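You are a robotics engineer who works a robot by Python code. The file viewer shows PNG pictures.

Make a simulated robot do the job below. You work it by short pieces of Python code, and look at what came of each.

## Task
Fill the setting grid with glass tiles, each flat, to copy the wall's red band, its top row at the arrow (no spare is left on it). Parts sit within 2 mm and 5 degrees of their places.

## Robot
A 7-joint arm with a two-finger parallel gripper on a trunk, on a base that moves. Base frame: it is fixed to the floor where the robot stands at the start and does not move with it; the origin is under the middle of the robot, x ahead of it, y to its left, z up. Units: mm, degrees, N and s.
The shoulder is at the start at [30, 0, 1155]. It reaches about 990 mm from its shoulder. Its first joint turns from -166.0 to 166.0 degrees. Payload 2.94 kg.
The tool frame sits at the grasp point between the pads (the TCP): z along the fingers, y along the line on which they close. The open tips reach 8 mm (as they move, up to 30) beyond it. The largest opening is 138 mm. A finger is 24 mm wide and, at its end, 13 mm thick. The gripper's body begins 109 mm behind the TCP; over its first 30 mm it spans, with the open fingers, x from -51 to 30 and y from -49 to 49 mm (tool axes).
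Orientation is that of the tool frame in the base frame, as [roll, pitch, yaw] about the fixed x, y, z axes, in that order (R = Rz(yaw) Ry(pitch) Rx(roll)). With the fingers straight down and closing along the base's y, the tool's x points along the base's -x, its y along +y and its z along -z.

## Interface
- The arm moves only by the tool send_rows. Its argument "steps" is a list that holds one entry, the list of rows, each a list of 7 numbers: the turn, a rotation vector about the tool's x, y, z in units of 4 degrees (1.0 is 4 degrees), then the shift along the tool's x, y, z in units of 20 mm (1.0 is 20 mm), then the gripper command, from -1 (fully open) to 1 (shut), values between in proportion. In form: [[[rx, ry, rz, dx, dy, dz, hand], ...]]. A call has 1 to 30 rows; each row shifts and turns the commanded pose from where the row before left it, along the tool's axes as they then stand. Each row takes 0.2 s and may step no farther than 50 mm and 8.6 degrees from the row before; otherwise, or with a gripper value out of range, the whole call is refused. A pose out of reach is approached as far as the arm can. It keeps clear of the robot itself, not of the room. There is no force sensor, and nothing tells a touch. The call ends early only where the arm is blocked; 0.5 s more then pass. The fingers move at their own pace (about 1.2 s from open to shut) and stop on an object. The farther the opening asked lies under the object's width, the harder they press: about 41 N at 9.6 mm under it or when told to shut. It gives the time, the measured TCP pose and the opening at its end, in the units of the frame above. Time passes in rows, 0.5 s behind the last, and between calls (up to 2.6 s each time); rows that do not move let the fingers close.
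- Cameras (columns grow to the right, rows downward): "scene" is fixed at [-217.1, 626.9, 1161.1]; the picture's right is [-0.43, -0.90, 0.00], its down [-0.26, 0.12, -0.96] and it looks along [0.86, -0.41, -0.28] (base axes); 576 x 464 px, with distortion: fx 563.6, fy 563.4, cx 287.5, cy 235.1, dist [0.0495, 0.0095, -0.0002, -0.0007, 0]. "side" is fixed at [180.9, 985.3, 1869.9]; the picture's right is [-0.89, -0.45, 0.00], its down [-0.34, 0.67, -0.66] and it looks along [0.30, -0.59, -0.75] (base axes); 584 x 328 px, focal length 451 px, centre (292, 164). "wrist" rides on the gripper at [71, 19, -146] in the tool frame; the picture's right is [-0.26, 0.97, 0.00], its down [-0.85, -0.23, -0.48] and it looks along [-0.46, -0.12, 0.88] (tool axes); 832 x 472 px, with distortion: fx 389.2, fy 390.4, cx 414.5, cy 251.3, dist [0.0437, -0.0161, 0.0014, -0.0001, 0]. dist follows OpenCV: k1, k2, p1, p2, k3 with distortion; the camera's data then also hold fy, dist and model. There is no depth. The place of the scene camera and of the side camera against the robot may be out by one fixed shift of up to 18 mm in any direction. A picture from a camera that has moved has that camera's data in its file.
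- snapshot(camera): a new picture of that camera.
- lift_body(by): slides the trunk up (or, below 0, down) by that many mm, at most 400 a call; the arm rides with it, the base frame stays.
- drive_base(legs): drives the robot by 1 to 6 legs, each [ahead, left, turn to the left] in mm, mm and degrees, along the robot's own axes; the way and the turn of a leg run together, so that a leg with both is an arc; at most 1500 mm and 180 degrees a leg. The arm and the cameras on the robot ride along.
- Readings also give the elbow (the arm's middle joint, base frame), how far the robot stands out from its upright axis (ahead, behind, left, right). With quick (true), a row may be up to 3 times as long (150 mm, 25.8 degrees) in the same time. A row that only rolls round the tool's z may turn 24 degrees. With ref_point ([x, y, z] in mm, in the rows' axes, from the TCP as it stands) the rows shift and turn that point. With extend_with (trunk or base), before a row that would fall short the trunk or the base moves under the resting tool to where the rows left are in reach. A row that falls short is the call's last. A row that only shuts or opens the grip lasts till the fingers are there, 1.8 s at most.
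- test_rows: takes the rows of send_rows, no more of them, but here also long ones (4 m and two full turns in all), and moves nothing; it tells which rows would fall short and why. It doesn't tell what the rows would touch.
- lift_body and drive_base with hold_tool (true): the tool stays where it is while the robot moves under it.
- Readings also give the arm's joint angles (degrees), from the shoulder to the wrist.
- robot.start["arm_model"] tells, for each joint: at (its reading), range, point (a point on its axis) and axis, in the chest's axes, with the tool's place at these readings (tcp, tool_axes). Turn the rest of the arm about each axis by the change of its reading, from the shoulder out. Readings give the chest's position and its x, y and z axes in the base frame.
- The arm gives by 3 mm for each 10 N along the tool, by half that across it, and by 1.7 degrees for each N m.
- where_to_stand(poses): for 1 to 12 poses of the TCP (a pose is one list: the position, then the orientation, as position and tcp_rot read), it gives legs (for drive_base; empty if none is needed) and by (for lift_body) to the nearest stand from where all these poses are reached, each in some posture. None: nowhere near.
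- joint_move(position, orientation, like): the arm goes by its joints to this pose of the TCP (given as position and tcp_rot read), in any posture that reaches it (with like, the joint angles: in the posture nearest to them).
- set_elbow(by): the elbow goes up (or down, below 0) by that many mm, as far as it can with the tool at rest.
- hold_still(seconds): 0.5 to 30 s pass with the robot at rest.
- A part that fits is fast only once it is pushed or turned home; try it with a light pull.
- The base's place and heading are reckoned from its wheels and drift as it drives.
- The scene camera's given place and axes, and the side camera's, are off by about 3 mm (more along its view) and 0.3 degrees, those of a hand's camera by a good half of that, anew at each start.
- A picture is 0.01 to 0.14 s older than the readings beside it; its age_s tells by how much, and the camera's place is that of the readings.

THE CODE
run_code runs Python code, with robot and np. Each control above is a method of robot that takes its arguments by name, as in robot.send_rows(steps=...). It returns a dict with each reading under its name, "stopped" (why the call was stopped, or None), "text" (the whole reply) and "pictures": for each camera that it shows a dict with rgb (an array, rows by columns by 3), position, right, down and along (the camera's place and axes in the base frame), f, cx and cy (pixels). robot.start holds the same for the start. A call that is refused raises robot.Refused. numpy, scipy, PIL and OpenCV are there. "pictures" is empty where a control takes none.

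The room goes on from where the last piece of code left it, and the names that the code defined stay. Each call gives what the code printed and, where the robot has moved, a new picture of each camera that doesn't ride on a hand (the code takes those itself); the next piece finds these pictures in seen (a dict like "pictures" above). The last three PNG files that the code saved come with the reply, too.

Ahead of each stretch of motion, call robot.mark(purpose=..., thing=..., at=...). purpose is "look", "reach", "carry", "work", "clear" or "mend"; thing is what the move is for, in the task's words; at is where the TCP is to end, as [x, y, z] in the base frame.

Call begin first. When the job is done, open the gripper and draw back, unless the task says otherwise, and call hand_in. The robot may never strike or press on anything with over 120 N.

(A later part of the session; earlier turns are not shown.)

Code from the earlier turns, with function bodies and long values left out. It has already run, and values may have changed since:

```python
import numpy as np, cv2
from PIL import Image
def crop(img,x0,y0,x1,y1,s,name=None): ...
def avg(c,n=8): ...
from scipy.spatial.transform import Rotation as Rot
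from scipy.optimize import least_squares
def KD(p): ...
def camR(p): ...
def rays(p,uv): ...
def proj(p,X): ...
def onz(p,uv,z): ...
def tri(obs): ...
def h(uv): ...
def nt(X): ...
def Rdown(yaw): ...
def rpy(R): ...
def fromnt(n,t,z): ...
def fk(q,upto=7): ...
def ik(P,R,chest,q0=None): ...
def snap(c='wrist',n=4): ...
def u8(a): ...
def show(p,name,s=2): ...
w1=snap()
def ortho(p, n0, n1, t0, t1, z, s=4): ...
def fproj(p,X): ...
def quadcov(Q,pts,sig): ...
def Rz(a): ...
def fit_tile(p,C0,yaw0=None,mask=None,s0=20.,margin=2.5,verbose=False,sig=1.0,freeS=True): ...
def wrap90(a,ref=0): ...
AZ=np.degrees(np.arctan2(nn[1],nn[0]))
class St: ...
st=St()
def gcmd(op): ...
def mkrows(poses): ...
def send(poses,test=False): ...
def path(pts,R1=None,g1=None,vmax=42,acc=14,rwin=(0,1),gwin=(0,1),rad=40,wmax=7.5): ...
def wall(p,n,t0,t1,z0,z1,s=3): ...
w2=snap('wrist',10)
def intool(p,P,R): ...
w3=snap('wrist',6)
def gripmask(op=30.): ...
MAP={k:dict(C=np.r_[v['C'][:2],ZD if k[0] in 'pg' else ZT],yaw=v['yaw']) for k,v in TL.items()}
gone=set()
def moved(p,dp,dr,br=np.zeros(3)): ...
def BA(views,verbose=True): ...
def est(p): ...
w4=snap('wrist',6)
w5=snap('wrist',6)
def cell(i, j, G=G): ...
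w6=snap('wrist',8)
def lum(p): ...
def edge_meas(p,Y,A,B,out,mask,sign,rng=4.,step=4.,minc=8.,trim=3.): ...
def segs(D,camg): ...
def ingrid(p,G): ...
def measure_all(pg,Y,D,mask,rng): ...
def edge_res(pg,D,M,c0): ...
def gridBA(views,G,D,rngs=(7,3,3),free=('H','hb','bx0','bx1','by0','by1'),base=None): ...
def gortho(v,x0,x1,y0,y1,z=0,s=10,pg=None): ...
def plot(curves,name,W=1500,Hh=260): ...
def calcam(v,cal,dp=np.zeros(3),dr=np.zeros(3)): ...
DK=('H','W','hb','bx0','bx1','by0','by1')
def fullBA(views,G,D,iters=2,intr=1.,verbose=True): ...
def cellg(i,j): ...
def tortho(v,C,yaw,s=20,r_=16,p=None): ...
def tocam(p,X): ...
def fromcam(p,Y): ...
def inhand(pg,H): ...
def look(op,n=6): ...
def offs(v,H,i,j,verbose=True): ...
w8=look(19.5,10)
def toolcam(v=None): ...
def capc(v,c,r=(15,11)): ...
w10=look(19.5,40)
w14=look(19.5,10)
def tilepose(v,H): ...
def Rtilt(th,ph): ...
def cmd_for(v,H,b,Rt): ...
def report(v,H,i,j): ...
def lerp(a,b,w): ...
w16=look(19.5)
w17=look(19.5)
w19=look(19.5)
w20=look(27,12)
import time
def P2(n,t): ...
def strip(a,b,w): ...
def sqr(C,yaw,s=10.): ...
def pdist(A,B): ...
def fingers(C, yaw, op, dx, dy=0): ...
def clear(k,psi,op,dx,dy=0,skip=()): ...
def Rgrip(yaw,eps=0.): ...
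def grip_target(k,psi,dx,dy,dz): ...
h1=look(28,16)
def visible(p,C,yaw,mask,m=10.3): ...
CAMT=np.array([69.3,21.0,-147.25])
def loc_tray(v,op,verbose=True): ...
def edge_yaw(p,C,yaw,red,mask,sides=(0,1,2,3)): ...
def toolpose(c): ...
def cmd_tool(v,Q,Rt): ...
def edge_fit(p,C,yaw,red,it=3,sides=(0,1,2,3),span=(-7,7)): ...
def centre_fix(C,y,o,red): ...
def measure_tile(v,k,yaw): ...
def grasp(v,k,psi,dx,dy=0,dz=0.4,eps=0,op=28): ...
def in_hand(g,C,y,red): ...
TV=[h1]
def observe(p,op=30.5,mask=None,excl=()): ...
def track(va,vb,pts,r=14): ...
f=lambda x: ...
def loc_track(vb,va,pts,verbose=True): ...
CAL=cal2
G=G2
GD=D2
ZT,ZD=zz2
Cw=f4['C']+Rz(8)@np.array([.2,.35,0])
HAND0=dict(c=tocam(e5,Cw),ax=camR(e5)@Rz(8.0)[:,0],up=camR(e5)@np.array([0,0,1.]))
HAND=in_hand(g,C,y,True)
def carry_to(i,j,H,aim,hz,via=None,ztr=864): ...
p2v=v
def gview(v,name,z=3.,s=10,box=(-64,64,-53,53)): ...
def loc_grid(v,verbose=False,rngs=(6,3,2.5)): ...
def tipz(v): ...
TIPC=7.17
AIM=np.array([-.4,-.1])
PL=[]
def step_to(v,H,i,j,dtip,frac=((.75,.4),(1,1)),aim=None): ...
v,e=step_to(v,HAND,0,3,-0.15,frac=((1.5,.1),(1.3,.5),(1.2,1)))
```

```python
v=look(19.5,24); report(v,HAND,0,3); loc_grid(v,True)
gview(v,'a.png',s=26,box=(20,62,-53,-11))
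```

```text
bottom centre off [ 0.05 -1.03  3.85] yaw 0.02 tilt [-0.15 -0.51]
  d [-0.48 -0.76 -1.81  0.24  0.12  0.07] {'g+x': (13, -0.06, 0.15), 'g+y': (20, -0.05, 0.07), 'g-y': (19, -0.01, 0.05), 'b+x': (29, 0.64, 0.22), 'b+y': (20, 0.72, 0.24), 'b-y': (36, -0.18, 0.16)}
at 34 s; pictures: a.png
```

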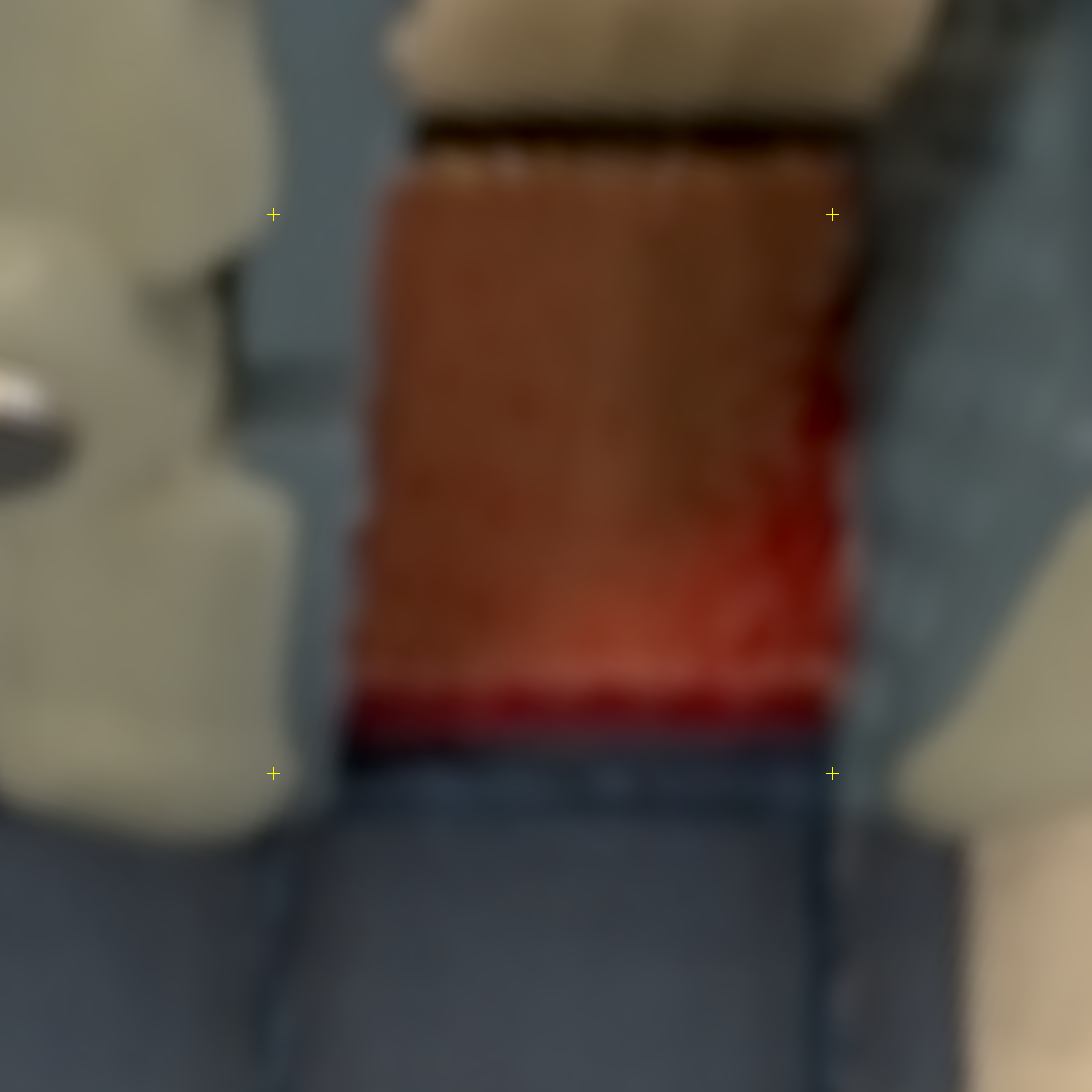

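```python
def jac(q):
    p0,R0,_=fk(q); J=[]
    for i in range(7):
        q2=np.array(q,float); q2[i]+=.01; p,R,_=fk(q2); J.append(np.r_[(p-p0)/.01,np.degrees(Rot.from_matrix(R@R0.T).as_rotvec())/.01])
    return np.array(J).T
q=np.array([-10.2,47.2,22.1,92.2,-23,45.5,34.6]); print('descent 103 min-norm',(np.linalg.pinv(jac(q))@[0,0,-103,0,0,0]).round(1),'seen',[-3.8,10.4,-4.9,0,-3.5,-10.8,2.8])
Rg=Rz(G['yaw'])
for q in([13.3,53.2,28,91.8,-33.4,43.3,-7.3],[19.5,55.5,29.1,86.8,-33.0,43.4,-15.2]):
    J=jac(np.array(q)); Ji=np.linalg.pinv(J)[:,:3]@Rg; print('deg per mm (x,y,z)\n',Ji.T.round(3)); print('mm per 0.1 deg\n',(Rg.T@(J[:3]+np.cross(np.radians(J[3:].T),[0,0,-28]).T)*.1).round(2))
for l in PL: print(l)
```

```text
descent 103 min-norm [ -2.9  10.5  -4.2  -0.2  -4.1 -10.4   2.9] seen [-3.8, 10.4, -4.9, 0, -3.5, -10.8, 2.8]
deg per mm (x,y,z)
 [[-0.084  0.097  0.011 -0.211  0.017  0.112 -0.001]
 [-0.075 -0.06  -0.01   0.128 -0.007 -0.069  0.123]
 [ 0.036 -0.106  0.054  0.02   0.048  0.09  -0.032]]
mm per 0.1 deg
 [[-0.49 -0.38  0.67 -0.69  0.05 -0.52  0.  ]
 [-0.81  0.46  0.79  0.64  0.36  0.07  0.  ]
 [ 0.   -0.89  0.25 -0.4  -0.   -0.    0.  ]]
deg per mm (x,y,z)
 [[-0.096  0.094  0.007 -0.207  0.014  0.106  0.009]
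 [-0.06  -0.075 -0.015  0.16  -0.01  -0.086  0.123]
 [ 0.032 -0.102  0.05   0.019  0.043  0.088 -0.026]]
mm per 0.1 deg
 [[-0.6  -0.32  0.75 -0.58  0.1  -0.5   0.  ]
 [-0.8   0.5   0.72  0.72  0.35  0.14  0.  ]
 [ 0.   -0.94  0.28 -0.43  0.   -0.03  0.  ]]
(0, 3, array([ 2.51004053,  1.07354237, -2.03421318]), array([ 3.11459016,  1.57193093, -2.36712996]))
(0, 3, array([-0.61099203, -0.40555142, -1.48339156]), array([-0.1658169 , -1.45251584, -1.51385664]))
at 34 s; pictures: none, as the robot has not moved
```

```python
def shift(v,H,i,j,ds):
    a=st.P.copy(); Rg=Rz(G['yaw']); b=tilepose(v,H)[0]
    send([(a+Rg@np.array(d,float),st.R,st.g) for d in ds]); v2=look(19.5,8); e,Rt=report(v2,H,i,j)
    PL.append((i,j,np.array(ds[-1]),tilepose(v2,H)[0]-b)); print('    tips over ribs',round(tipz(v2)-TIPC,2),'asked',np.round(ds[-1],2),'got',PL[-1][3].round(2)); return v2,e
v,e=shift(v,HAND,0,3,[(-.2,.3,1.2),(-.45,.9,1.4),(-.45,.9,1.0)])
```

```text
t=34.3 rows=3 nt=[589.6 467.  841.6] err=[ 0.4 -0.7  0.6] rot err=[-0.38 -0.08 -0.05] op=19.6 q=[18.9, 55.2, 28.5, 87.2, -33.5, 42.9, -14.5] 
  bottom centre off [-0.48  0.27  4.85] yaw 0.02 tilt [-0.18 -0.5 ]
    tips over ribs 0.61 asked [-0.45  0.9   1.  ] got [-0.53  1.3   1.  ]
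at 34 s; pictures: scene, side
```

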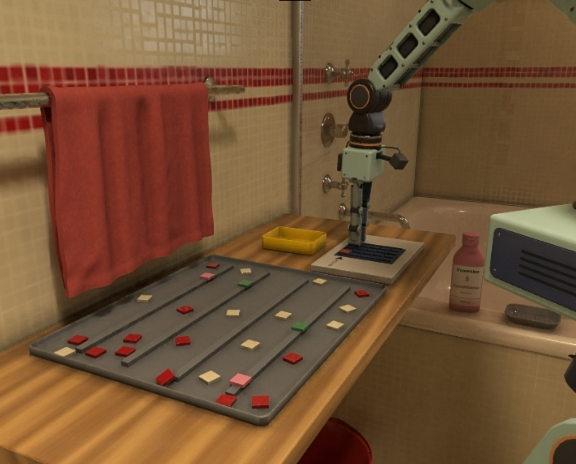

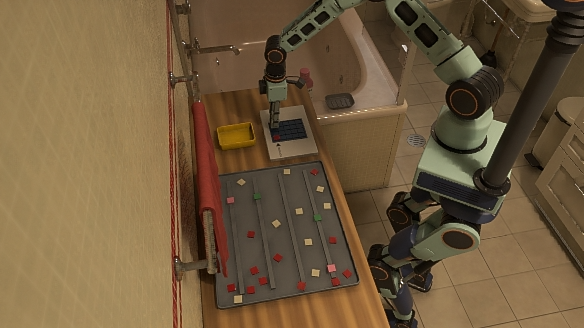

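```python
v,e=shift(v,HAND,0,3,[(0,-.2,-1.),(0,-.25,-1.6)])
def release(i,j,red,op=27):
    robot.mark(purpose='clear',thing=('red' if red else 'cream')+' tile',at=[float(x) for x in st.P])
    send([(st.P,st.R,gcmd(op))]); v=look(op,10); q=dict(v); q.update(loc_grid(v))
    C_,y_,o=edge_fit(q,cellg(i,j)+[0,0,5.6],0,red); print('  set tile',(C_-cellg(i,j))[:2].round(2),'yaw',round(y_,2),'size',round(o[0][2]+o[2][2],2),round(o[1][2]+o[3][2],2),'tips',round(tipz(v)-TIPC,2))
    c=cellg(i,j); return v,gview(v,None,s=16,box=(c[0]-18,c[0]+18,c[1]-18,c[1]+18))
if np.abs(e[:2]-AIM).max()<.5:
    v2,im=release(0,3,True); im.save('a.png')
```

```text
t=34.9 rows=2 nt=[589.5 466.2 841.2] err=[-0.2  0.1  1.8] rot err=[-0.38 -0.08 -0.05] op=19.6 q=[18.8, 55.4, 28.4, 87.1, -33.5, 42.8, -14.5] 
  bottom centre off [-0.39  0.14  3.4 ] yaw 0.06 tilt [-0.14 -0.51]
    tips over ribs -0.86 asked [ 0.   -0.25 -1.6 ] got [ 0.09 -0.13 -1.45]
t=35.4 rows=1 nt=[589.5 466.4 841.6] err=[-0.1 -0.1  2.2] rot err=[-0.38 -0.08 -0.05] op=27.0 q=[18.8, 55.3, 28.4, 87.1, -33.5, 42.9, -14.5] 
  set tile [-0.84  0.1 ] yaw 0.36 size 20.74 19.41 tips -0.38
at 35 s; pictures: scene, side, a.png
```

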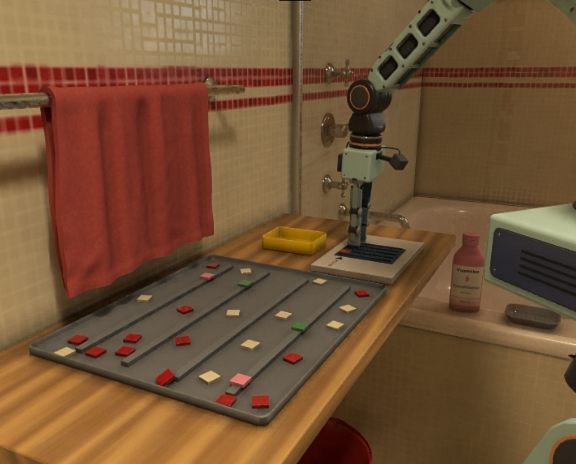

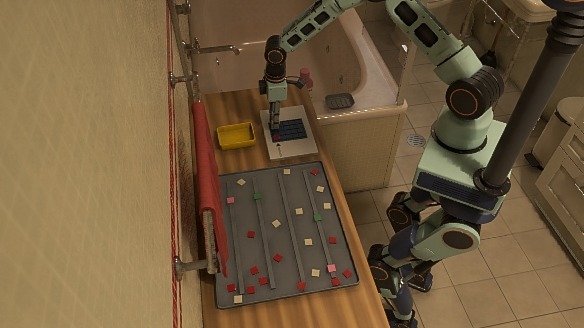

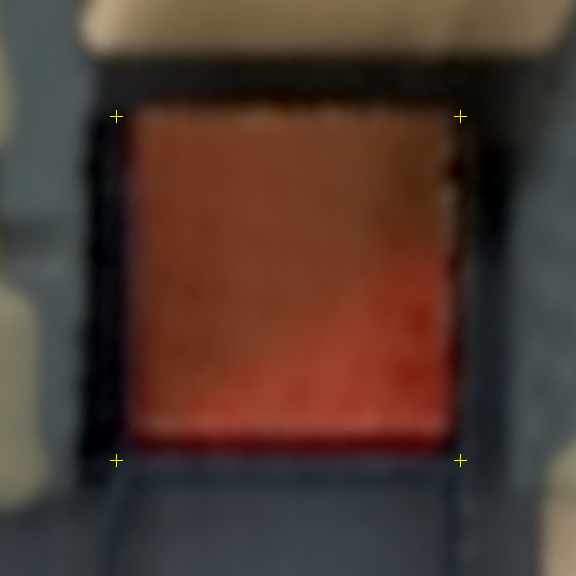

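```python
vcontact2=v; vrel2=v2
EB=dict(g=0.,b=0.)
def fullBA(views,G,D,iters=2,intr=1.,verbose=True):
    names=sorted({k for v in views for k in v.get('obs',{})}); ix={k:i for i,k in enumerate(names)}; nv=len(views); o=29
    isd=np.array([k[0] in 'pg' for k in names])
    def unpack(x):
        cal=dict(br=x[2:5],bp=x[5:8],f=x[8]/1000,cx=x[9],cy=x[10],k1=x[11]/1000,fy=x[25]/1000,k2=x[26]/1000,p1=x[27]/1000,p2=x[28]/1000)
        G2=dict(C=x[12:15],yaw=x[15]); D2=dict(zip(DK,x[16:23])); D2['eg'],D2['eb']=x[23:25]
        L=np.c_[x[o+6*nv:].reshape(-1,2),np.where(isd,x[1],x[0])]
        return cal,G2,D2,L,[calcam(v,cal,x[o+6*i:o+3+6*i],x[o+3+6*i:o+6+6*i]) for i,v in enumerate(views)]
    x=np.r_[ZT,ZD,CAL['br'],CAL['bp'],CAL['f']*1000,CAL['cx'],CAL['cy'],CAL['k1']*1000,G['C'],G['yaw'],[D[k] for k in DK],D.get('eg',0),D.get('eb',0),[CAL.get(k,0)*1000 for k in('fy','k2','p1','p2')],np.concatenate([v.get('d',np.zeros(6)) for v in views]),np.concatenate([MAP[k]['C'][:2] for k in names])]
    for it in range(iters):
        cal,G2,D2,L,cams=unpack(x); c0=[ingrid(c,G2) for c in cams]
        Ms=[measure_all(c,lum(v),D2,v['mask'],4 if it==0 else 3) if v.get('grid') else [] for c,v in zip(c0,views)]; c0=[c['position'] for c in c0]
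        def f(x):
            cal,G2,D2,L,cams=unpack(x); y=x[o:o+6*nv].reshape(-1,6)
            out=[x[2:5]/.25,x[5:8]/1.5,[x[8]/(2*intr),x[9]/intr,x[10]/intr,x[11]/(2*intr)],x[23:25]/.5,x[25:29]/(np.array([.5,1,.2,.2])*intr),(y[:,:3]/.6).ravel(),(y[:,3:]/.1).ravel()]
            for v,c,M,cc in zip(views,cams,Ms,c0):
                ks=list(v.get('obs',{}))
                if ks: out.append(((fproj(c,L[[ix[k] for k in ks]])-np.array([v['obs'][k]['uv'] for k in ks]))/0.2).ravel())
                if M: out+=[e/(0.5 if m[0]<4 else .8) for m,e in zip(M,edge_res(ingrid(c,G2),D2,M,cc))]
            return np.concatenate(out)
        r=least_squares(f,x,loss='soft_l1',f_scale=1.5,max_nfev=15); x=r.x
    cal,G2,D2,L,cams=unpack(x); sd_=np.sqrt(np.diag(np.linalg.inv(r.jac.T@r.jac)))
    print('z',x[:2].round(2),'cal',x[2:12].round(2),x[25:29].round(2),'sd',sd_[:12].round(2),'cost',round(2*r.cost,1)); print('G',nt(G2['C']),round(G2['yaw']-AZ,2),{k:round(v,2) for k,v in D2.items()})
    for v,c,M,cc,y in zip(views,cams,Ms,c0,x[o:o+6*nv].reshape(-1,6)):
        v['est']=c; v['d']=y; v['pg']=ingrid(c,G2)
        if verbose: print(y.round(2),{segs(D2,cc)[m[0]][0]:(round(e.mean(),2),round(e.std(),2)) for m,e in zip(M,edge_res(v['pg'],D2,M,cc))})
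    return cal,G2,D2,dict(zip(names,L)),x[:2]
def calcam(v,cal,dp=np.zeros(3),dr=np.zeros(3)):
    q=moved({k:v[k] for k in('position','right','down','along','f','fy','cx','cy','dist')},dp+camR(v).T@cal['bp'],dr,cal['br'])
    q['f']=389.2*(1+cal['f']); q['fy']=390.4*(1+cal['f']+cal.get('fy',0)); q['cx']=414.5+cal['cx']; q['cy']=251.3+cal['cy']
    q['dist']=np.array([0.0437+cal['k1'],-0.0161+cal.get('k2',0),0.0014+cal.get('p1',0),-0.0001+cal.get('p2',0),0]); return q
def edge_res(pg,D,M,c0):
    S=segs(D,c0); out=[]
    for k,fr,uv,nr in M:
        _,A,B,_,_=S[k]; out.append(((fproj(pg,A+fr[:,None]*(B-A))-uv)*nr).sum(1)+D.get('eg' if k<4 else 'eb',0))
    return out
for vv in(w10,w16,p2v,vcontact2):
    q=est(vv); observe(q,19.5,excl=('r13','r12')); vv['obs']=q['obs']
h1['obs'].pop('r13',None)
VIEWS=[w1,w2,w3,w4,w5,w6,w10,w16,w20,h1,p2v,vcontact2]
t0=time.time(); res=fullBA(VIEWS,G,GD,intr=5.); print(time.time()-t0)
e5=est(w5); Hc=tocam(e5,onz(e5,fproj(w5old,Cw),res[4][0])[0]) if False else None
print('cam over tile top',w4['est']['position'][2]-res[4][0],w5['est']['position'][2]-res[4][0])
for vv in(w10,vcontact2): print('tip',tipz(vv),vv['pg']['position'].round(2),(vv['est']['position']-vv['cmd'][0]-vv['cmd'][1]@CAMT).round(2))
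```

```text
z [797.19 805.17] cal [-0.14 -0.17 -0.25  0.42  0.34  0.17  0.38  0.11 -0.85  4.55] [ 0.19 -4.09 -0.93 -1.29] sd [1.69 1.69 0.15 0.13 0.11 1.12 1.31 1.4  4.26 1.12 1.52 2.3 ] cost 129.8
G [550.8 434.4 805. ] -0.86 {'H': 120.11, 'W': 98.77, 'hb': 2.04, 'bx0': -79.32, 'bx1': 79.24, 'by0': -118.86, 'by1': 119.94, 'eg': -1.07, 'eb': 0.0}
[-0.09 -0.06 -0.03 -0.01  0.03 -0.02] {}
[-0.63 -0.33  0.21 -0.07  0.04  0.05] {'g+x': (-0.08, 0.05), 'g-x': (-0.07, 0.03), 'g+y': (-0.09, 0.08), 'g-y': (-0.05, 0.11), 'b+x': (-0.03, 0.14), 'b-x': (0.0, 0.08), 'b+y': (0.05, 0.1), 'b-y': (0.09, 0.04)}
[ 0.29  0.32  0.54  0.01 -0.12 -0.03] {'g+x': (0.06, 0.06), 'g+y': (0.15, 0.09), 'g-y': (0.13, 0.09), 'b+x': (-0.05, 0.13), 'b+y': (-0.19, 0.31)}
[-0.15 -0.71 -0.22  0.03 -0.04 -0.  ] {'g+x': (0.05, 0.07), 'g+y': (0.19, 0.1), 'g-y': (0.17, 0.1), 'b+x': (-0.05, 0.11), 'b+y': (-0.13, 0.31)}
[ 0.29  0.44 -0.95  0.05 -0.08  0.01] {'g+x': (0.06, 0.06), 'g+y': (0.17, 0.11), 'g-y': (0.17, 0.12), 'b+x': (-0.04, 0.13), 'b+y': (-0.14, 0.29)}
[-0.62 -0.56 -0.77  0.02  0.01 -0.06] {'g+x': (-0.04, 0.11), 'g-x': (0.11, 0.06), 'g+y': (-0.1, 0.08), 'g-y': (-0.07, 0.06), 'b+x': (0.03, 0.19), 'b+y': (0.04, 0.07), 'b-y': (0.05, 0.15)}
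[-0.2  -0.08  0.64 -0.11 -0.05  0.09] {'g+x': (0.03, 0.05), 'g-x': (0.06, 0.04), 'g+y': (-0.06, 0.07), 'g-y': (-0.06, 0.08), 'b+x': (-0.0, 0.2), 'b+y': (0.06, 0.08), 'b-y': (0.08, 0.1)}
[ 0.16 -0.41  1.4   0.    0.06 -0.01] {'g+x': (-0.07, 0.11), 'g-x': (0.04, 0.04), 'g+y': (-0.04, 0.06), 'g-y': (-0.03, 0.12), 'b+x': (-0.01, 0.1), 'b+y': (0.05, 0.06), 'b-y': (0.03, 0.08)}
[ 0.61  0.12  0.22  0.05 -0.01 -0.1 ] {'g+x': (-0.03, 0.08), 'g-x': (0.05, 0.02), 'g+y': (-0.08, 0.07), 'g-y': (-0.05, 0.09), 'b+x': (-0.02, 0.21), 'b+y': (0.09, 0.09), 'b-y': (0.04, 0.1)}
[ 0.35  0.19 -0.33 -0.   -0.05 -0.04] {}
[0.54 0.07 0.22 0.04 0.14 0.15] {'g+x': (-0.07, 0.08), 'g+y': (-0.0, 0.09), 'g-y': (0.11, 0.07), 'b+x': (0.14, 0.06), 'b+y': (0.09, 0.1), 'b-y': (-0.11, 0.05)}
[-0.68  1.66 -0.76 -0.11  0.12 -0.02] {'g+x': (-0.08, 0.1), 'g+y': (0.05, 0.09), 'g-y': (0.05, 0.07), 'b+x': (0.12, 0.08), 'b+y': (-0.01, 0.15), 'b-y': (-0.04, 0.09)}
53.90950965881348
cam over tile top 172.39972413860312 173.67573789086646
tip 6.8451351571213355 [-26.37  53.44 180.25] [-0.23 -0.7   1.4 ]
tip 6.22821421312966 [-37.69  -8.43 176.36] [ 0.15  0.23 -0.92]
at 35 s; pictures: none, as the robot has not moved
```

```python
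uv5=fproj(calcam(w5,CAL),fromcam(calcam(w5,CAL),HAND0['c']))[0]
CAL,G,GD,L2,(ZT,ZD)=res
for k in L2: MAP[k]['C']=L2[k].copy()
for k in MAP: MAP[k]['C'][2]=ZD if k[0] in 'pg' else ZT
e5=est(w5); Cw=onz(e5,uv5,ZT)[0]; H2old=dict(HAND); H0old=dict(HAND0)
HAND0=dict(c=tocam(e5,Cw),ax=camR(e5)@Rz(8.0)[:,0],up=camR(e5)@np.array([0,0,1.])); TCR=camR(e5)@Rdown(8.0); print(HAND0)
HAND['c']=HAND0['c']+(H2old['c']-H0old['c'])
print('CAMT',[ (v['cmd'][1].T@(v['est']['position']-v['cmd'][0])).round(2).tolist() for v in(w2,w3,w6,h1,p2v)])
print('QT',[ (v['cmd'][1].T@(toolpose(v['est'])[0]-v['cmd'][0])).round(2).tolist() for v in(w2,w3,w6,h1,p2v)])
for vv in(w8,w10,w14,w19,w17): report(vv,HAND0,0,0); print('    tip level',round(tipz(vv),2))
report(vcontact2,HAND,0,3); print(tipz(vcontact2))
for vv,c in((w20,(0,0)),(p2v,(0,0)),(vrel2,(0,0)),(vrel2,(0,3))):
    q=dict(vv); q.update(loc_grid(vv)); C_,y_,o=edge_fit(q,cellg(*c)+[0,0,5.],0,True); print(c,q['position'].round(1),(C_-cellg(*c)).round(2),round(y_,2),[round(a[2],2) for a in o.values()])
cur=[]
for vv in(w10,vcontact2):
    o,xs,ys=gortho(vv,-60,62,-50,52,z=3.0,s=14); B=o[...,2]-0.6*o[...,0]
    sel=(np.abs(np.abs(ys)-10.75)<7)|(np.abs(np.abs(ys)-32.25)<7); px=np.array([np.interp(np.arange(-3,3,.05)+x0,xs[::-1],B[::-1][:,sel].mean(1)) for x0 in(-32.25,-10.75,10.75)]).ravel()
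    cur.append((np.arange(len(px))*.05,px,[3,9,15],(px.min(),px.max())))
    sel=(np.abs(xs)<7)|(np.abs(xs+21.5)<7); py=np.array([np.interp(np.arange(-3,3,.05)+y0,ys[::-1],B[sel][:,::-1].mean(0)) for y0 in(-43,-21.5,0,21.5,43)]).ravel()
    cur.append((np.arange(len(py))*.05,py,[3,9,15,21,27],(py.min(),py.max())))
plot(cur,'a.png')
```

```text
{'c': array([ -2.10328948, -18.79176866, 187.16991185]), 'ax': array([0.26489534, 0.84820955, 0.4586622 ]), 'up': array([ 0.00447276,  0.47456798, -0.88020749])}
CAMT [[67.68, 20.1, -147.32], [68.51, 21.2, -146.85], [69.3, 20.4, -146.74], [70.66, 19.97, -146.54], [70.64, 20.21, -146.48]]
QT [[-0.45, -1.0, 26.76], [0.0, -0.04, 27.06], [-0.06, -0.23, 26.91], [1.39, 0.05, 27.23], [1.78, -0.37, 27.37]]
  bottom centre off [-0.53 -0.55  2.63] yaw -0.07 tilt [-0.07 -0.25]
    tip level 6.53
  bottom centre off [-0.22 -0.22  2.65] yaw -0.06 tilt [-0.05 -0.23]
    tip level 6.57
  bottom centre off [-0.87 -0.55  2.65] yaw -0.05 tilt [-0.02 -0.2 ]
    tip level 6.58
  bottom centre off [-0.86  0.11  2.74] yaw 0.40 tilt [-0.3  -0.05]
    tip level 6.67
  bottom centre off [-0.01  0.83  4.57] yaw -0.14 tilt [3.79 3.31]
    tip level 6.67
  bottom centre off [-0.31  0.18  3.03] yaw -0.01 tilt [-0.43 -0.86]
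5.928353694492415
(0, 0) [-26.6  52.7 181.1] [-0.85  0.11  5.  ] -0.13 [10.15, 9.8, 10.15, 9.8]
(0, 0) [-40.9 -11.2 180.7] [-0.77  0.23  5.  ] 0.33 [10.14, 9.94, 10.14, 9.94]
(0, 0) [-38.1  -8.6 176.8] [-0.78  0.25  5.  ] 0.45 [10.15, 9.93, 10.15, 9.93]
(0, 3) [-38.1  -8.6 176.8] [-0.66  0.13  5.  ] 0.43 [10.37, 9.74, 10.37, 9.74]
at 35 s; pictures: a.png
```

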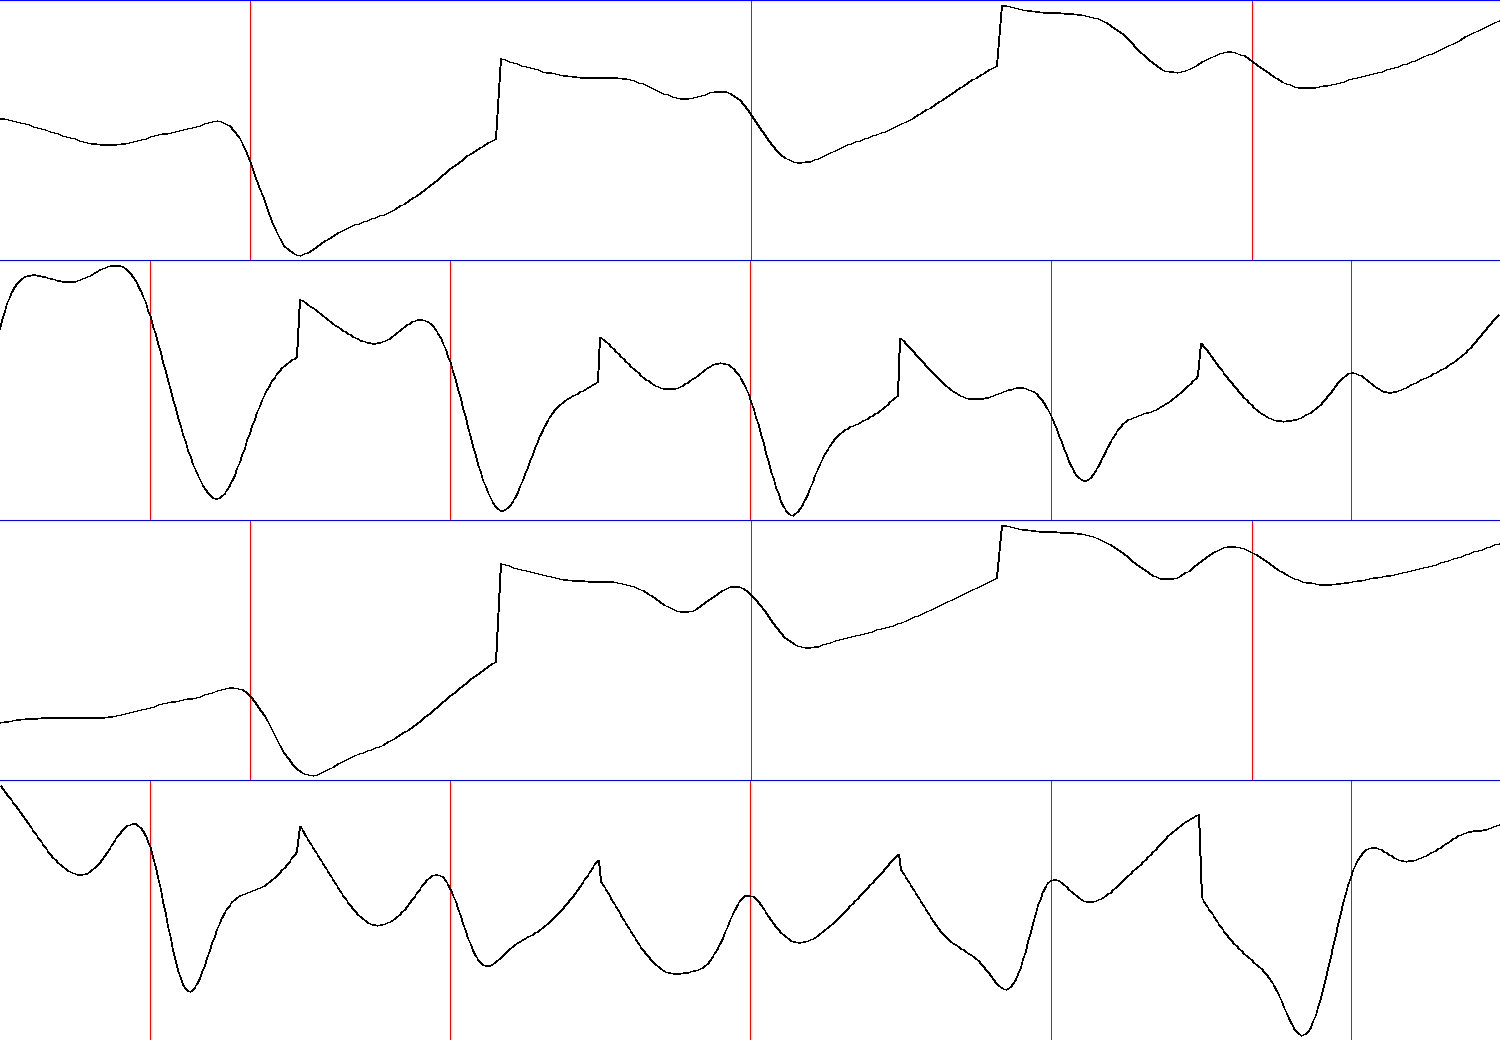

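```python
QT=np.array([0.5,-.25,27.1]); CAMT=np.array([69.3,20.4,-146.7]); TIPC=6.4; AIM=np.array([-.45,-.05])
def loc_tray(v,op,excl=(),verbose=True):
    Pc,Rc=v['cmd']; pc=Pc+Rc@CAMT
    q=calcam(v,CAL); q['position']=(q['position']+pc)/2; q['rgb']=v['rgb']
    obs=observe(q,op,v['mask'],excl); v['obs']=obs; ks=list(obs); uv=np.array([obs[k]['uv'] for k in ks]); Lm=np.array([MAP[k]['C'] for k in ks])
    def f(x):
        c=calcam(v,CAL,x[:3],x[3:]); out=[x[:3]/.7,x[3:]/.1,(c['position']-pc)/np.array([1.2,1.2,.5])]
        if ks: out.append((fproj(c,Lm)-uv).ravel()/0.6)
        return np.concatenate(out)
    r=least_squares(f,np.zeros(6),loss='soft_l1',f_scale=1.5); x=r.x; v['d']=x; v['est']=calcam(v,CAL,x[:3],x[3:])
    if verbose: print('  tray fit: d',x.round(2),'cam-cmd',(v['est']['position']-pc).round(2),{k:e.round(1).tolist() for k,e in zip(ks,fproj(v['est'],Lm)-uv)} if ks else '')
    return v['est']
def reach(k,psi,dx=0,dy=0,op=28,eps=0,dz=-.55,hov=9.,ztr=866):
    J=dict(k=k,psi=psi,dx=dx,dy=dy,op=op,eps=eps,dz=dz); print(k,'clearance',clear(k,psi,op,dx,dy))
    R1=Rgrip(AZ+psi,eps); Pf=grip_target(k,psi,dx,dy,dz)-R1@QT
    robot.mark(purpose='reach',thing=('red' if k[0]=='r' else 'cream')+' tile',at=[float(x) for x in Pf])
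    P=st.P; Ph=Pf+[0,0,hov]
    ps=path([np.r_[P[:2],ztr],np.r_[Ph[:2],ztr],Ph],R1,gcmd(op),rwin=(.15,.85),gwin=(.3,.4),rad=22,vmax=44,acc=12)
    t=send(ps,test=True)['text']; assert t.startswith('every row'),t
    r=send(ps); assert not r['stopped']
    v=look(op,8); loc_tray(v,op,excl=(k,)); J['v']=v; TV.append(v)
    J['C'],J['y']=measure_tile(v,k,AZ+psi); print('  tool now',(Rz(J['y']).T@(toolpose(v['est'])[0]-J['C'])).round(2)); return J
def follow(g,v):
    """camera pose of picture g from picture v and the commanded move between them"""
    c=calcam(g,CAL); c['position']=v['est']['position']+(g['cmd'][0]+g['cmd'][1]@CAMT)-(v['cmd'][0]+v['cmd'][1]@CAMT); g['est']=c
def descend_rows(J):
    v,C,y=J['v'],J['C'],J['y']; Q0,R0=toolpose(v['est']); Rt=Rgrip(y,J['eps'])
    dyaw=np.degrees(Rot.from_matrix(Rt@R0.T).as_rotvec())[2]
    tgt=cmd_tool(v,C+Rz(y)@np.array([J['dx'],J['dy'],J['dz']]),Rz(dyaw if abs(dyaw)>.45 else 0)@R0); a=(st.P.copy(),st.R.copy()); ps=[]
    for wl,wz in((.8,.3),(1,.75),(1,1)):
        P,R=lerp(a,tgt,wl); P[2]=a[0][2]+(tgt[0][2]-a[0][2])*wz; ps.append((P,R,st.g))
    return ps
def grip(J,ps=None):
    ps=descend_rows(J) if ps is None else ps; P,R=(ps[-1][:2] if ps else (st.P,st.R))
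    send(ps+([(P,R,st.g)] if ps else [])+[(P,R,gcmd(15))])
    g=look(19.5,8); follow(g,J['v']); J['g']=g; print('  height by reading minus plan',round((calcam(g,CAL)['position']-g['est']['position'])[2],2))
    assert 18.8<st.op<20.5,'grip missed'
    gone.add(J['k']); J['H']=in_hand(g,J['C'],J['y'],J['k'][0]=='r'); return J['H']
def zoom(v,s=5,gain=1.7): return crop(u8(v['rgb']*gain),340,150,480,270,s)
def sheet(ims,name):
    o=Image.new('RGB',(sum(i.width for i in ims),max(i.height for i in ims))); x=0
    for i in ims: o.paste(i,(x,0)); x+=i.width
    o.save(name)
J=reach('r11',-19.,dx=-6); show(J['v'],'a.png',1)
HAND=grip(J); sheet([zoom(J['v']),zoom(J['g'])],'b.png')
```

```text
r11 clearance (4.4, 'rib3', 789.5)
t=38.9 rows=15 nt=[728.1  50.9 832.7] err=[-0.7  0.2 -0. ] rot err=[-0.38 -0.13  0.12] op=28.0 q=[-30.2, 59.7, 23.8, 76.8, -27.7, 49.4, 42.3] 
  tray fit: d [ 0.36 -0.98  0.57 -0.13 -0.    0.03] cam-cmd [-0.72 -0.11 -0.76] {'r7': [0.9, -2.0], 'r8': [-1.0, 0.4], 'r9': [0.1, 0.0], 'c6': [-0.2, 0.7], 'c9': [0.4, -0.1], 'g2': [-0.6, -0.1]}
  r11: moved [ 0.3  -0.66] size 20.27 x 19.13 yaw map -19.03 now -20.39 [-20.6, -21.9, -20.2, -20.0]
  tool now [-6.43 -0.34  7.97]
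t=40.4 rows=5 nt=[728.8  51.6 823.4] err=[ 0.  -0.4 -0.8] rot err=[-0.41 -0.03 -0.02] op=19.7 q=[-30.7, 60.6, 23.1, 76.3, -27.5, 48.8, 43.9] 
  height by reading minus plan -0.95
  in hand: pre-grip [6.25 0.38 0.6 ] now [5.96 0.   0.6 ] edges {0: (-0.4, 9.52), 2: (-0.1, 10.96), 3: (0.2, 9.54)}
at 40 s; pictures: scene, side, a.png, b.png
```

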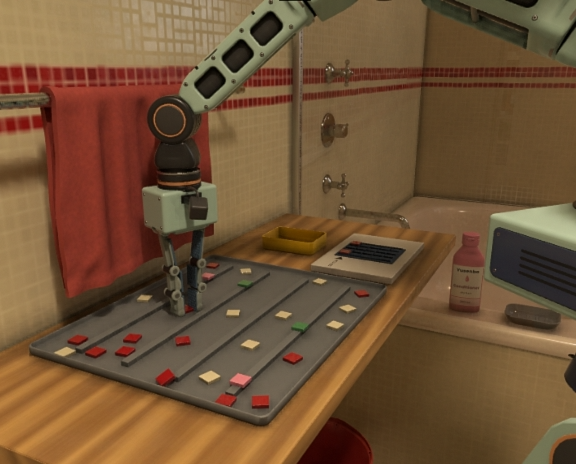

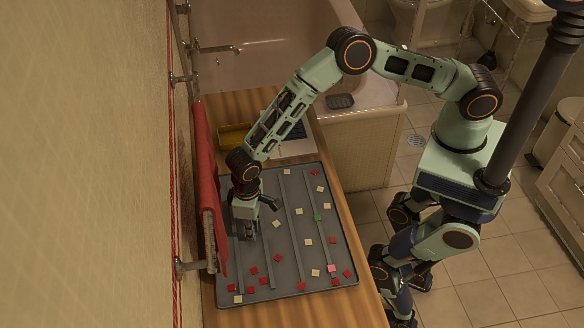

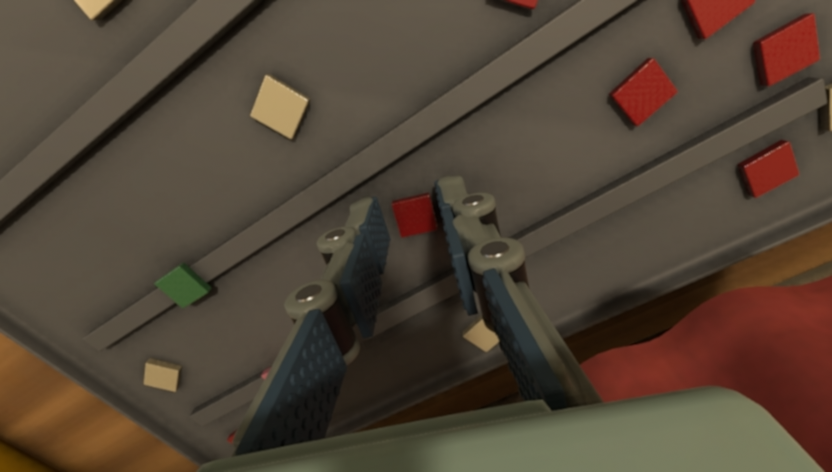

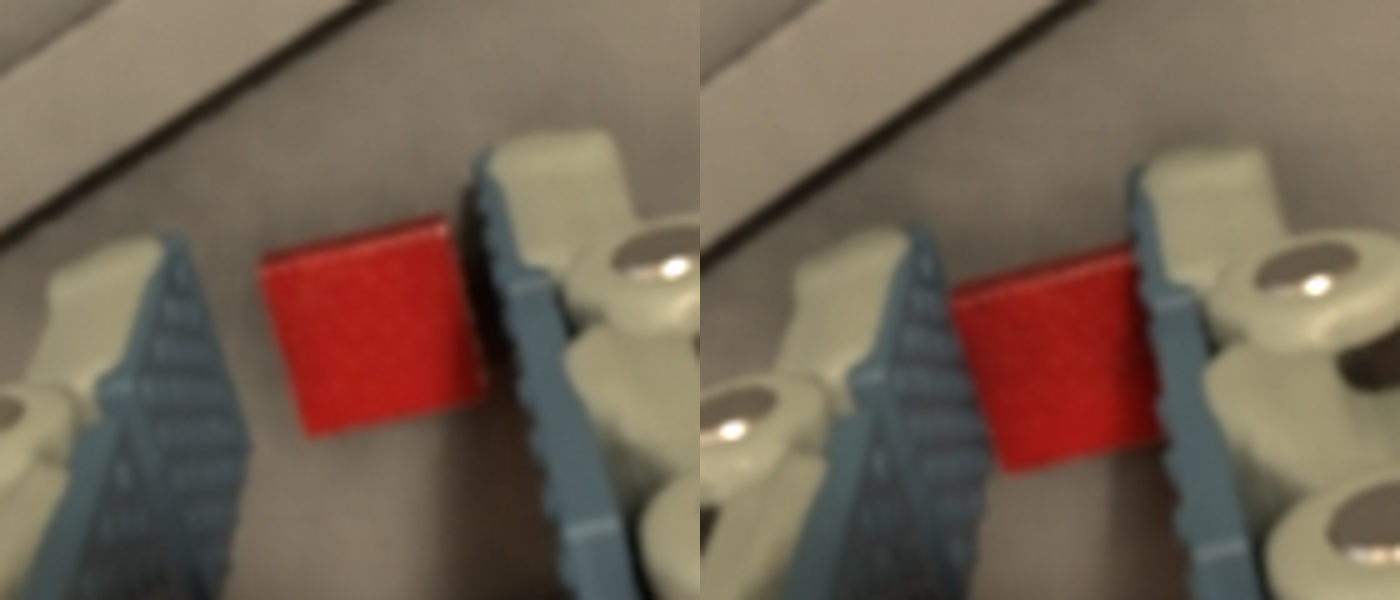

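```python
FILLED={(0,0):'r',(0,3):'r'}; HOV=[]; NB=2.0
def base_level(i,j): return NB if any((i+a,j+b) in FILLED for a in(-1,0,1) for b in(-1,1)) else 0.
def place(i,j,H,via=None,tol=.42,maxit=4):
    b0=base_level(i,j); ff=np.mean(HOV[-4:],0) if HOV else np.zeros(3)
    Rc=np.c_[H['ax'],np.cross(H['up'],H['ax']),H['up']]; Rt=Rc.T@TCR; ct=TCR.T@(H['c']-HAND0['c'])
    low=min((Rt@(np.array([x,y,0])-ct))[2] for x in(-11,11) for y in(-20,20))   # tip level relative to the tile's top
    hz=TIPC+b0+4.0-low-4
    r=carry_to(i,j,H,AIM-ff[:2],hz-ff[2],via); assert not r['stopped']
    v=look(19.5,8); e,Rt=report(v,H,i,j); HOV.append(e-np.r_[AIM-ff[:2],hz-ff[2]]); print('    tips',round(tipz(v)-TIPC-b0,2)); assert st.op>18.8
    # has the tile kept its place in the fingers?
    q=dict(v); q.update(v['pg']); c=fromcam(q,H['c']); _,_,o=edge_fit(q,c,np.degrees(np.arctan2(Rt[1,0],Rt[0,0])),H['red'],it=1,sides=(0,2,3),span=(-6,5))
    print('    held edges',{a:(round(b[0],1),round(b[2],2)) for a,b in o.items()}); st.v=v
    assert min(abs(o[0][2]-9.85),abs(o[2][2]-(10.8 if H['red'] else 9.7)))<.6,'tile moved in the fingers'
    return settle(v,e,Rt,H,i,j,b0,tol,maxit)
def settle(v,e,Rt,H,i,j,b0,tol=.42,maxit=4):
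    for it in range(maxit+1):
        d=AIM-e[:2]; hgt=tipz(v)-TIPC-b0; ya=np.degrees(np.arctan2(Rt[1,0],Rt[0,0])); st.v=v
        if np.abs(d).max()<=tol and hgt<.9 and abs(ya)<.9: break
        assert it<maxit,'not centred'
        big=np.abs(d).max()>tol
        dz=(1.1-hgt) if hgt>2 else (0.35-hgt if not big else min(0,.65-hgt) if hgt>.4 else .6-hgt)
        if not big and hgt<2: d=d*.7
        if abs(ya)>.6:
            a=(st.P.copy(),st.R.copy()); P1=a[0]+Rz(G['yaw'])@np.r_[d,dz]; R1=Rz(-ya*.8)@a[1]; off=QT+TCR.T@(H['c']-HAND0['c']); P1=P1+a[1]@off-R1@off
            send([(*lerp(a,(P1,R1),.7),st.g),(P1,R1,st.g)]); v=look(19.5,8); e,Rt=report(v,H,i,j)
        else:
            v,e=shift(v,H,i,j,[np.r_[d*.75,dz*.45],np.r_[d,dz]]); Rt=tilepose(v,H)[1]
    v2,im=release(i,j,H['red']); FILLED[(i,j)]='r' if H['red'] else 'c'; st.v=v2; REL[(i,j)]=(v,v2); return im
REL={}
def release(i,j,red,op=27):
    robot.mark(purpose='clear',thing=('red' if red else 'cream')+' tile',at=[float(x) for x in st.P])
    send([(st.P,st.R,gcmd(op))]); v=look(op,10); q=dict(v); q.update(loc_grid(v))
    C_,y_,o=edge_fit(q,cellg(i,j)+[0,0,5.],0,red,span=(-6,6)); print('  SET',(i,j),(C_-cellg(i,j))[:2].round(2),'yaw',round(y_,2),'size',round(o[0][2]+o[2][2],2),round(o[1][2]+o[3][2],2),'tips',round(tipz(v)-TIPC,2))
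    c=cellg(i,j); return v,gview(v,None,s=16,box=(c[0]-18,c[0]+18,c[1]-18,c[1]+18))
im=place(1,0,HAND); im.save('a.png')
```

```text
t=43.6 rows=14 nt=[568.  403.6 844.1] err=[ 1.9 -0.6  1.4] rot err=[-0.33  0.05  0.18] op=19.7 q=[15.2, 50.2, 27.6, 97.4, -34.2, 40.9, -7.1] 
  bottom centre off [-0.46 -0.75  6.85] yaw 0.19 tilt [-0.36 -0.27]
    tips 3.55
    held edges {0: (-5.9, 9.51), 2: (1.2, 11.26), 3: (-0.3, 9.64)}
t=44.3 rows=2 nt=[566.4 402.2 840. ] err=[ 0.2 -1.  -0.2] rot err=[-0.33  0.05  0.18] op=19.7 q=[15.1, 50.4, 27.4, 97.6, -34.3, 40.6, -6.9] 
  bottom centre off [-0.94 -0.05  4.41] yaw 0.16 tilt [-0.38 -0.23]
    tips over ribs 1.13 asked [ 0.01  0.7  -2.45] got [-0.48  0.7  -2.44]
t=44.7 rows=2 nt=[566.9 402.7 841. ] err=[ 0.5 -1.4  1.2] rot err=[-0.33  0.05  0.18] op=19.7 q=[15.0, 50.4, 27.4, 97.5, -34.3, 40.6, -6.8] 
  bottom centre off [-0.14  0.49  4.32] yaw 0.17 tilt [-0.39 -0.25]
    tips over ribs 1.02 asked [ 0.49 -0.   -0.48] got [ 0.81  0.54 -0.1 ]
t=45.3 rows=2 nt=[566.6 401.2 840.7] err=[-0.7  0.2  1.3] rot err=[-0.33  0.05  0.18] op=19.7 q=[15.0, 50.5, 27.4, 97.5, -34.4, 40.6, -6.8] 
  bottom centre off [-0.26  0.58  3.68] yaw 0.17 tilt [-0.38 -0.25]
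    tips over ribs 0.39 asked [-0.31 -0.54 -0.37] got [-0.12  0.09 -0.64]
t=45.7 rows=2 nt=[568.1 401.6 840. ] err=[0.5 1.4 0.4] rot err=[-0.33  0.05  0.18] op=19.7 q=[15.0, 50.6, 27.4, 97.3, -34.3, 40.7, -6.9] 
  bottom centre off [ 0.27 -0.33  3.75] yaw 0.19 tilt [-0.32 -0.27]
    tips over ribs 0.46 asked [-0.19 -0.63  0.21] got [ 0.53 -0.91  0.07]
Traceback (most recent call last):
  File "code62", line 36, in <module>
    im=place(1,0,HAND); im.save('a.png')
  File "code62", line 15, in place
    return settle(v,e,Rt,H,i,j,b0,tol,maxit)
  File "code62", line 20, in settle
    assert it<maxit,'not centred'
           ^^^^^^^^
AssertionError: not centred
at 46 s; pictures: scene, side
```

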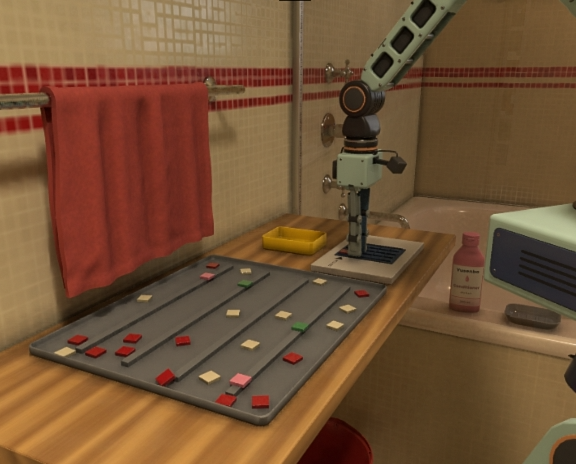

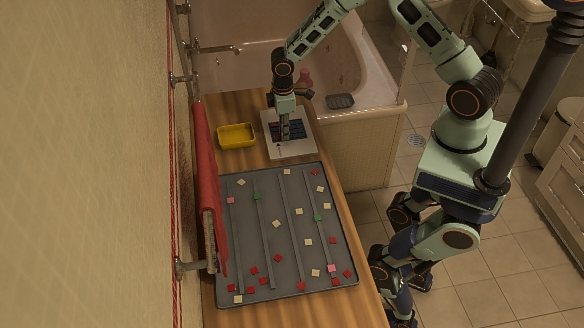

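```python
v=look(19.5,20); e,Rt=report(v,HAND,1,0); c=cellg(1,0)
a=gview(v,None,s=20,box=(c[0]-18,c[0]+18,c[1]-18,c[1]+18)); loc_grid(w19); c=cellg(0,0); b=gview(w19,None,s=20,box=(c[0]-18,c[0]+18,c[1]-18,c[1]+18))
sheet([a,b],'a.png'); sheet([zoom(J['g'],5,2),zoom(v,5,2.6)],'b.png')
```

```text
bottom centre off [ 0.27 -0.33  3.75] yaw 0.19 tilt [-0.32 -0.27]
at 46 s; pictures: a.png, b.png
```

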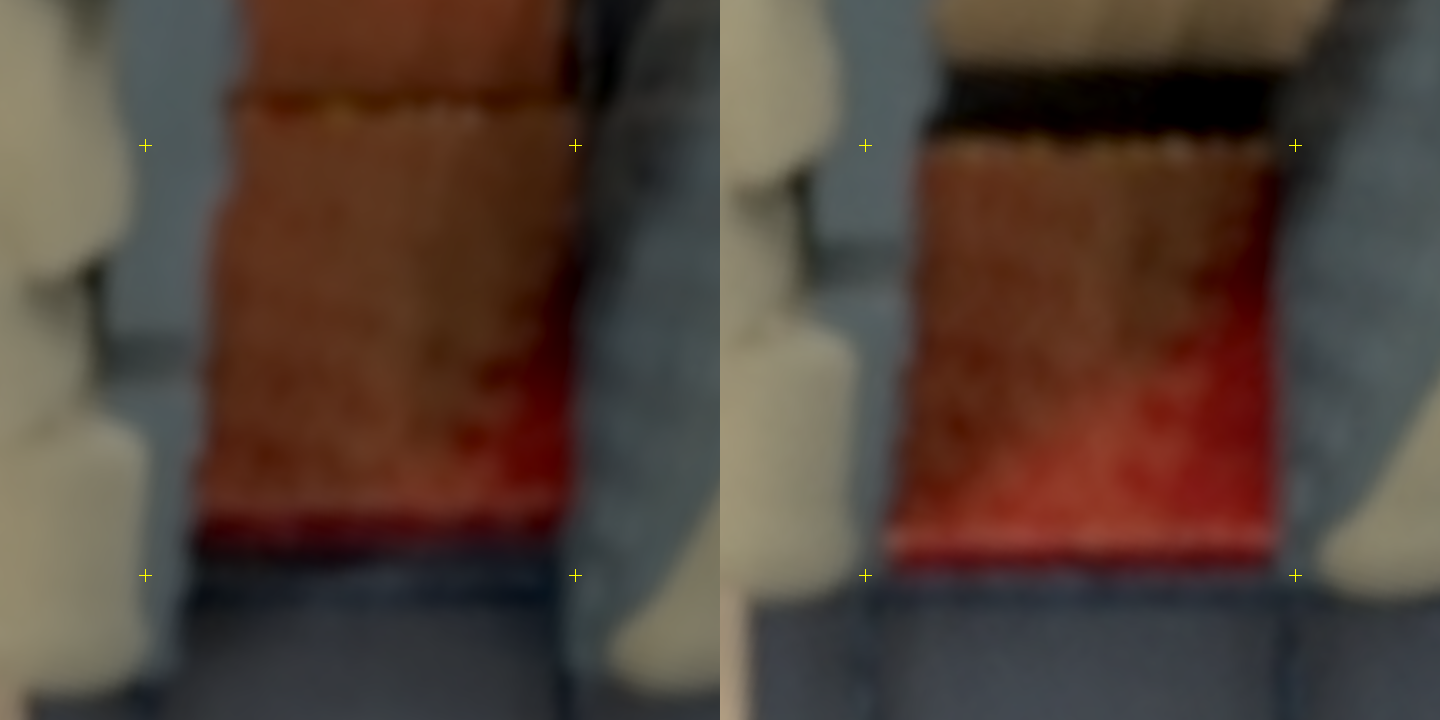

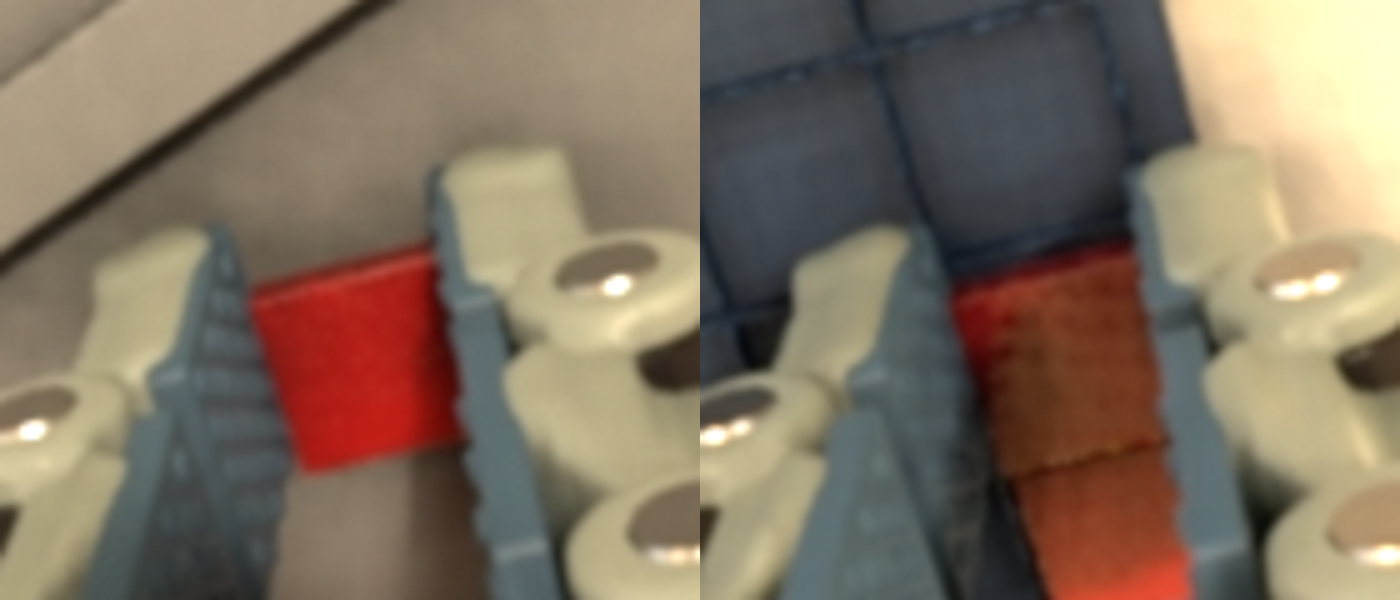

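```python
v,e=shift(v,HAND,1,0,[np.array([-.7,.25,-.3])*w for w in(.25,.5,.75,1)])
if np.abs(e[:2]-AIM).max()<=.62:
    v2,im=release(1,0,True); FILLED[(1,0)]='r'; REL[(1,0)]=(v,v2); im.save('a.png')
```

```text
t=46.7 rows=4 nt=[566.3 401.8 840.1] err=[-0.1  0.5  0.8] rot err=[-0.27 -0.03  0.18] op=19.7 q=[15.0, 50.5, 27.3, 97.5, -34.4, 40.4, -6.8] 
  bottom centre off [-0.65 -0.22  3.03] yaw 0.16 tilt [-0.28 -0.28]
    tips over ribs -0.26 asked [-0.7   0.25 -0.3 ] got [-0.92  0.11 -0.72]
t=47.3 rows=1 nt=[565.5 402.1 840. ] err=[-0.5 -0.3  0.7] rot err=[-0.35 -0.09  0.08] op=27.0 q=[15.1, 50.4, 27.3, 97.7, -34.4, 40.3, -6.8] 
  SET (1, 0) [-0.77 -0.21] yaw 1.29 size 20.41 19.61 tips -0.02
at 47 s; pictures: scene, side, a.png
```

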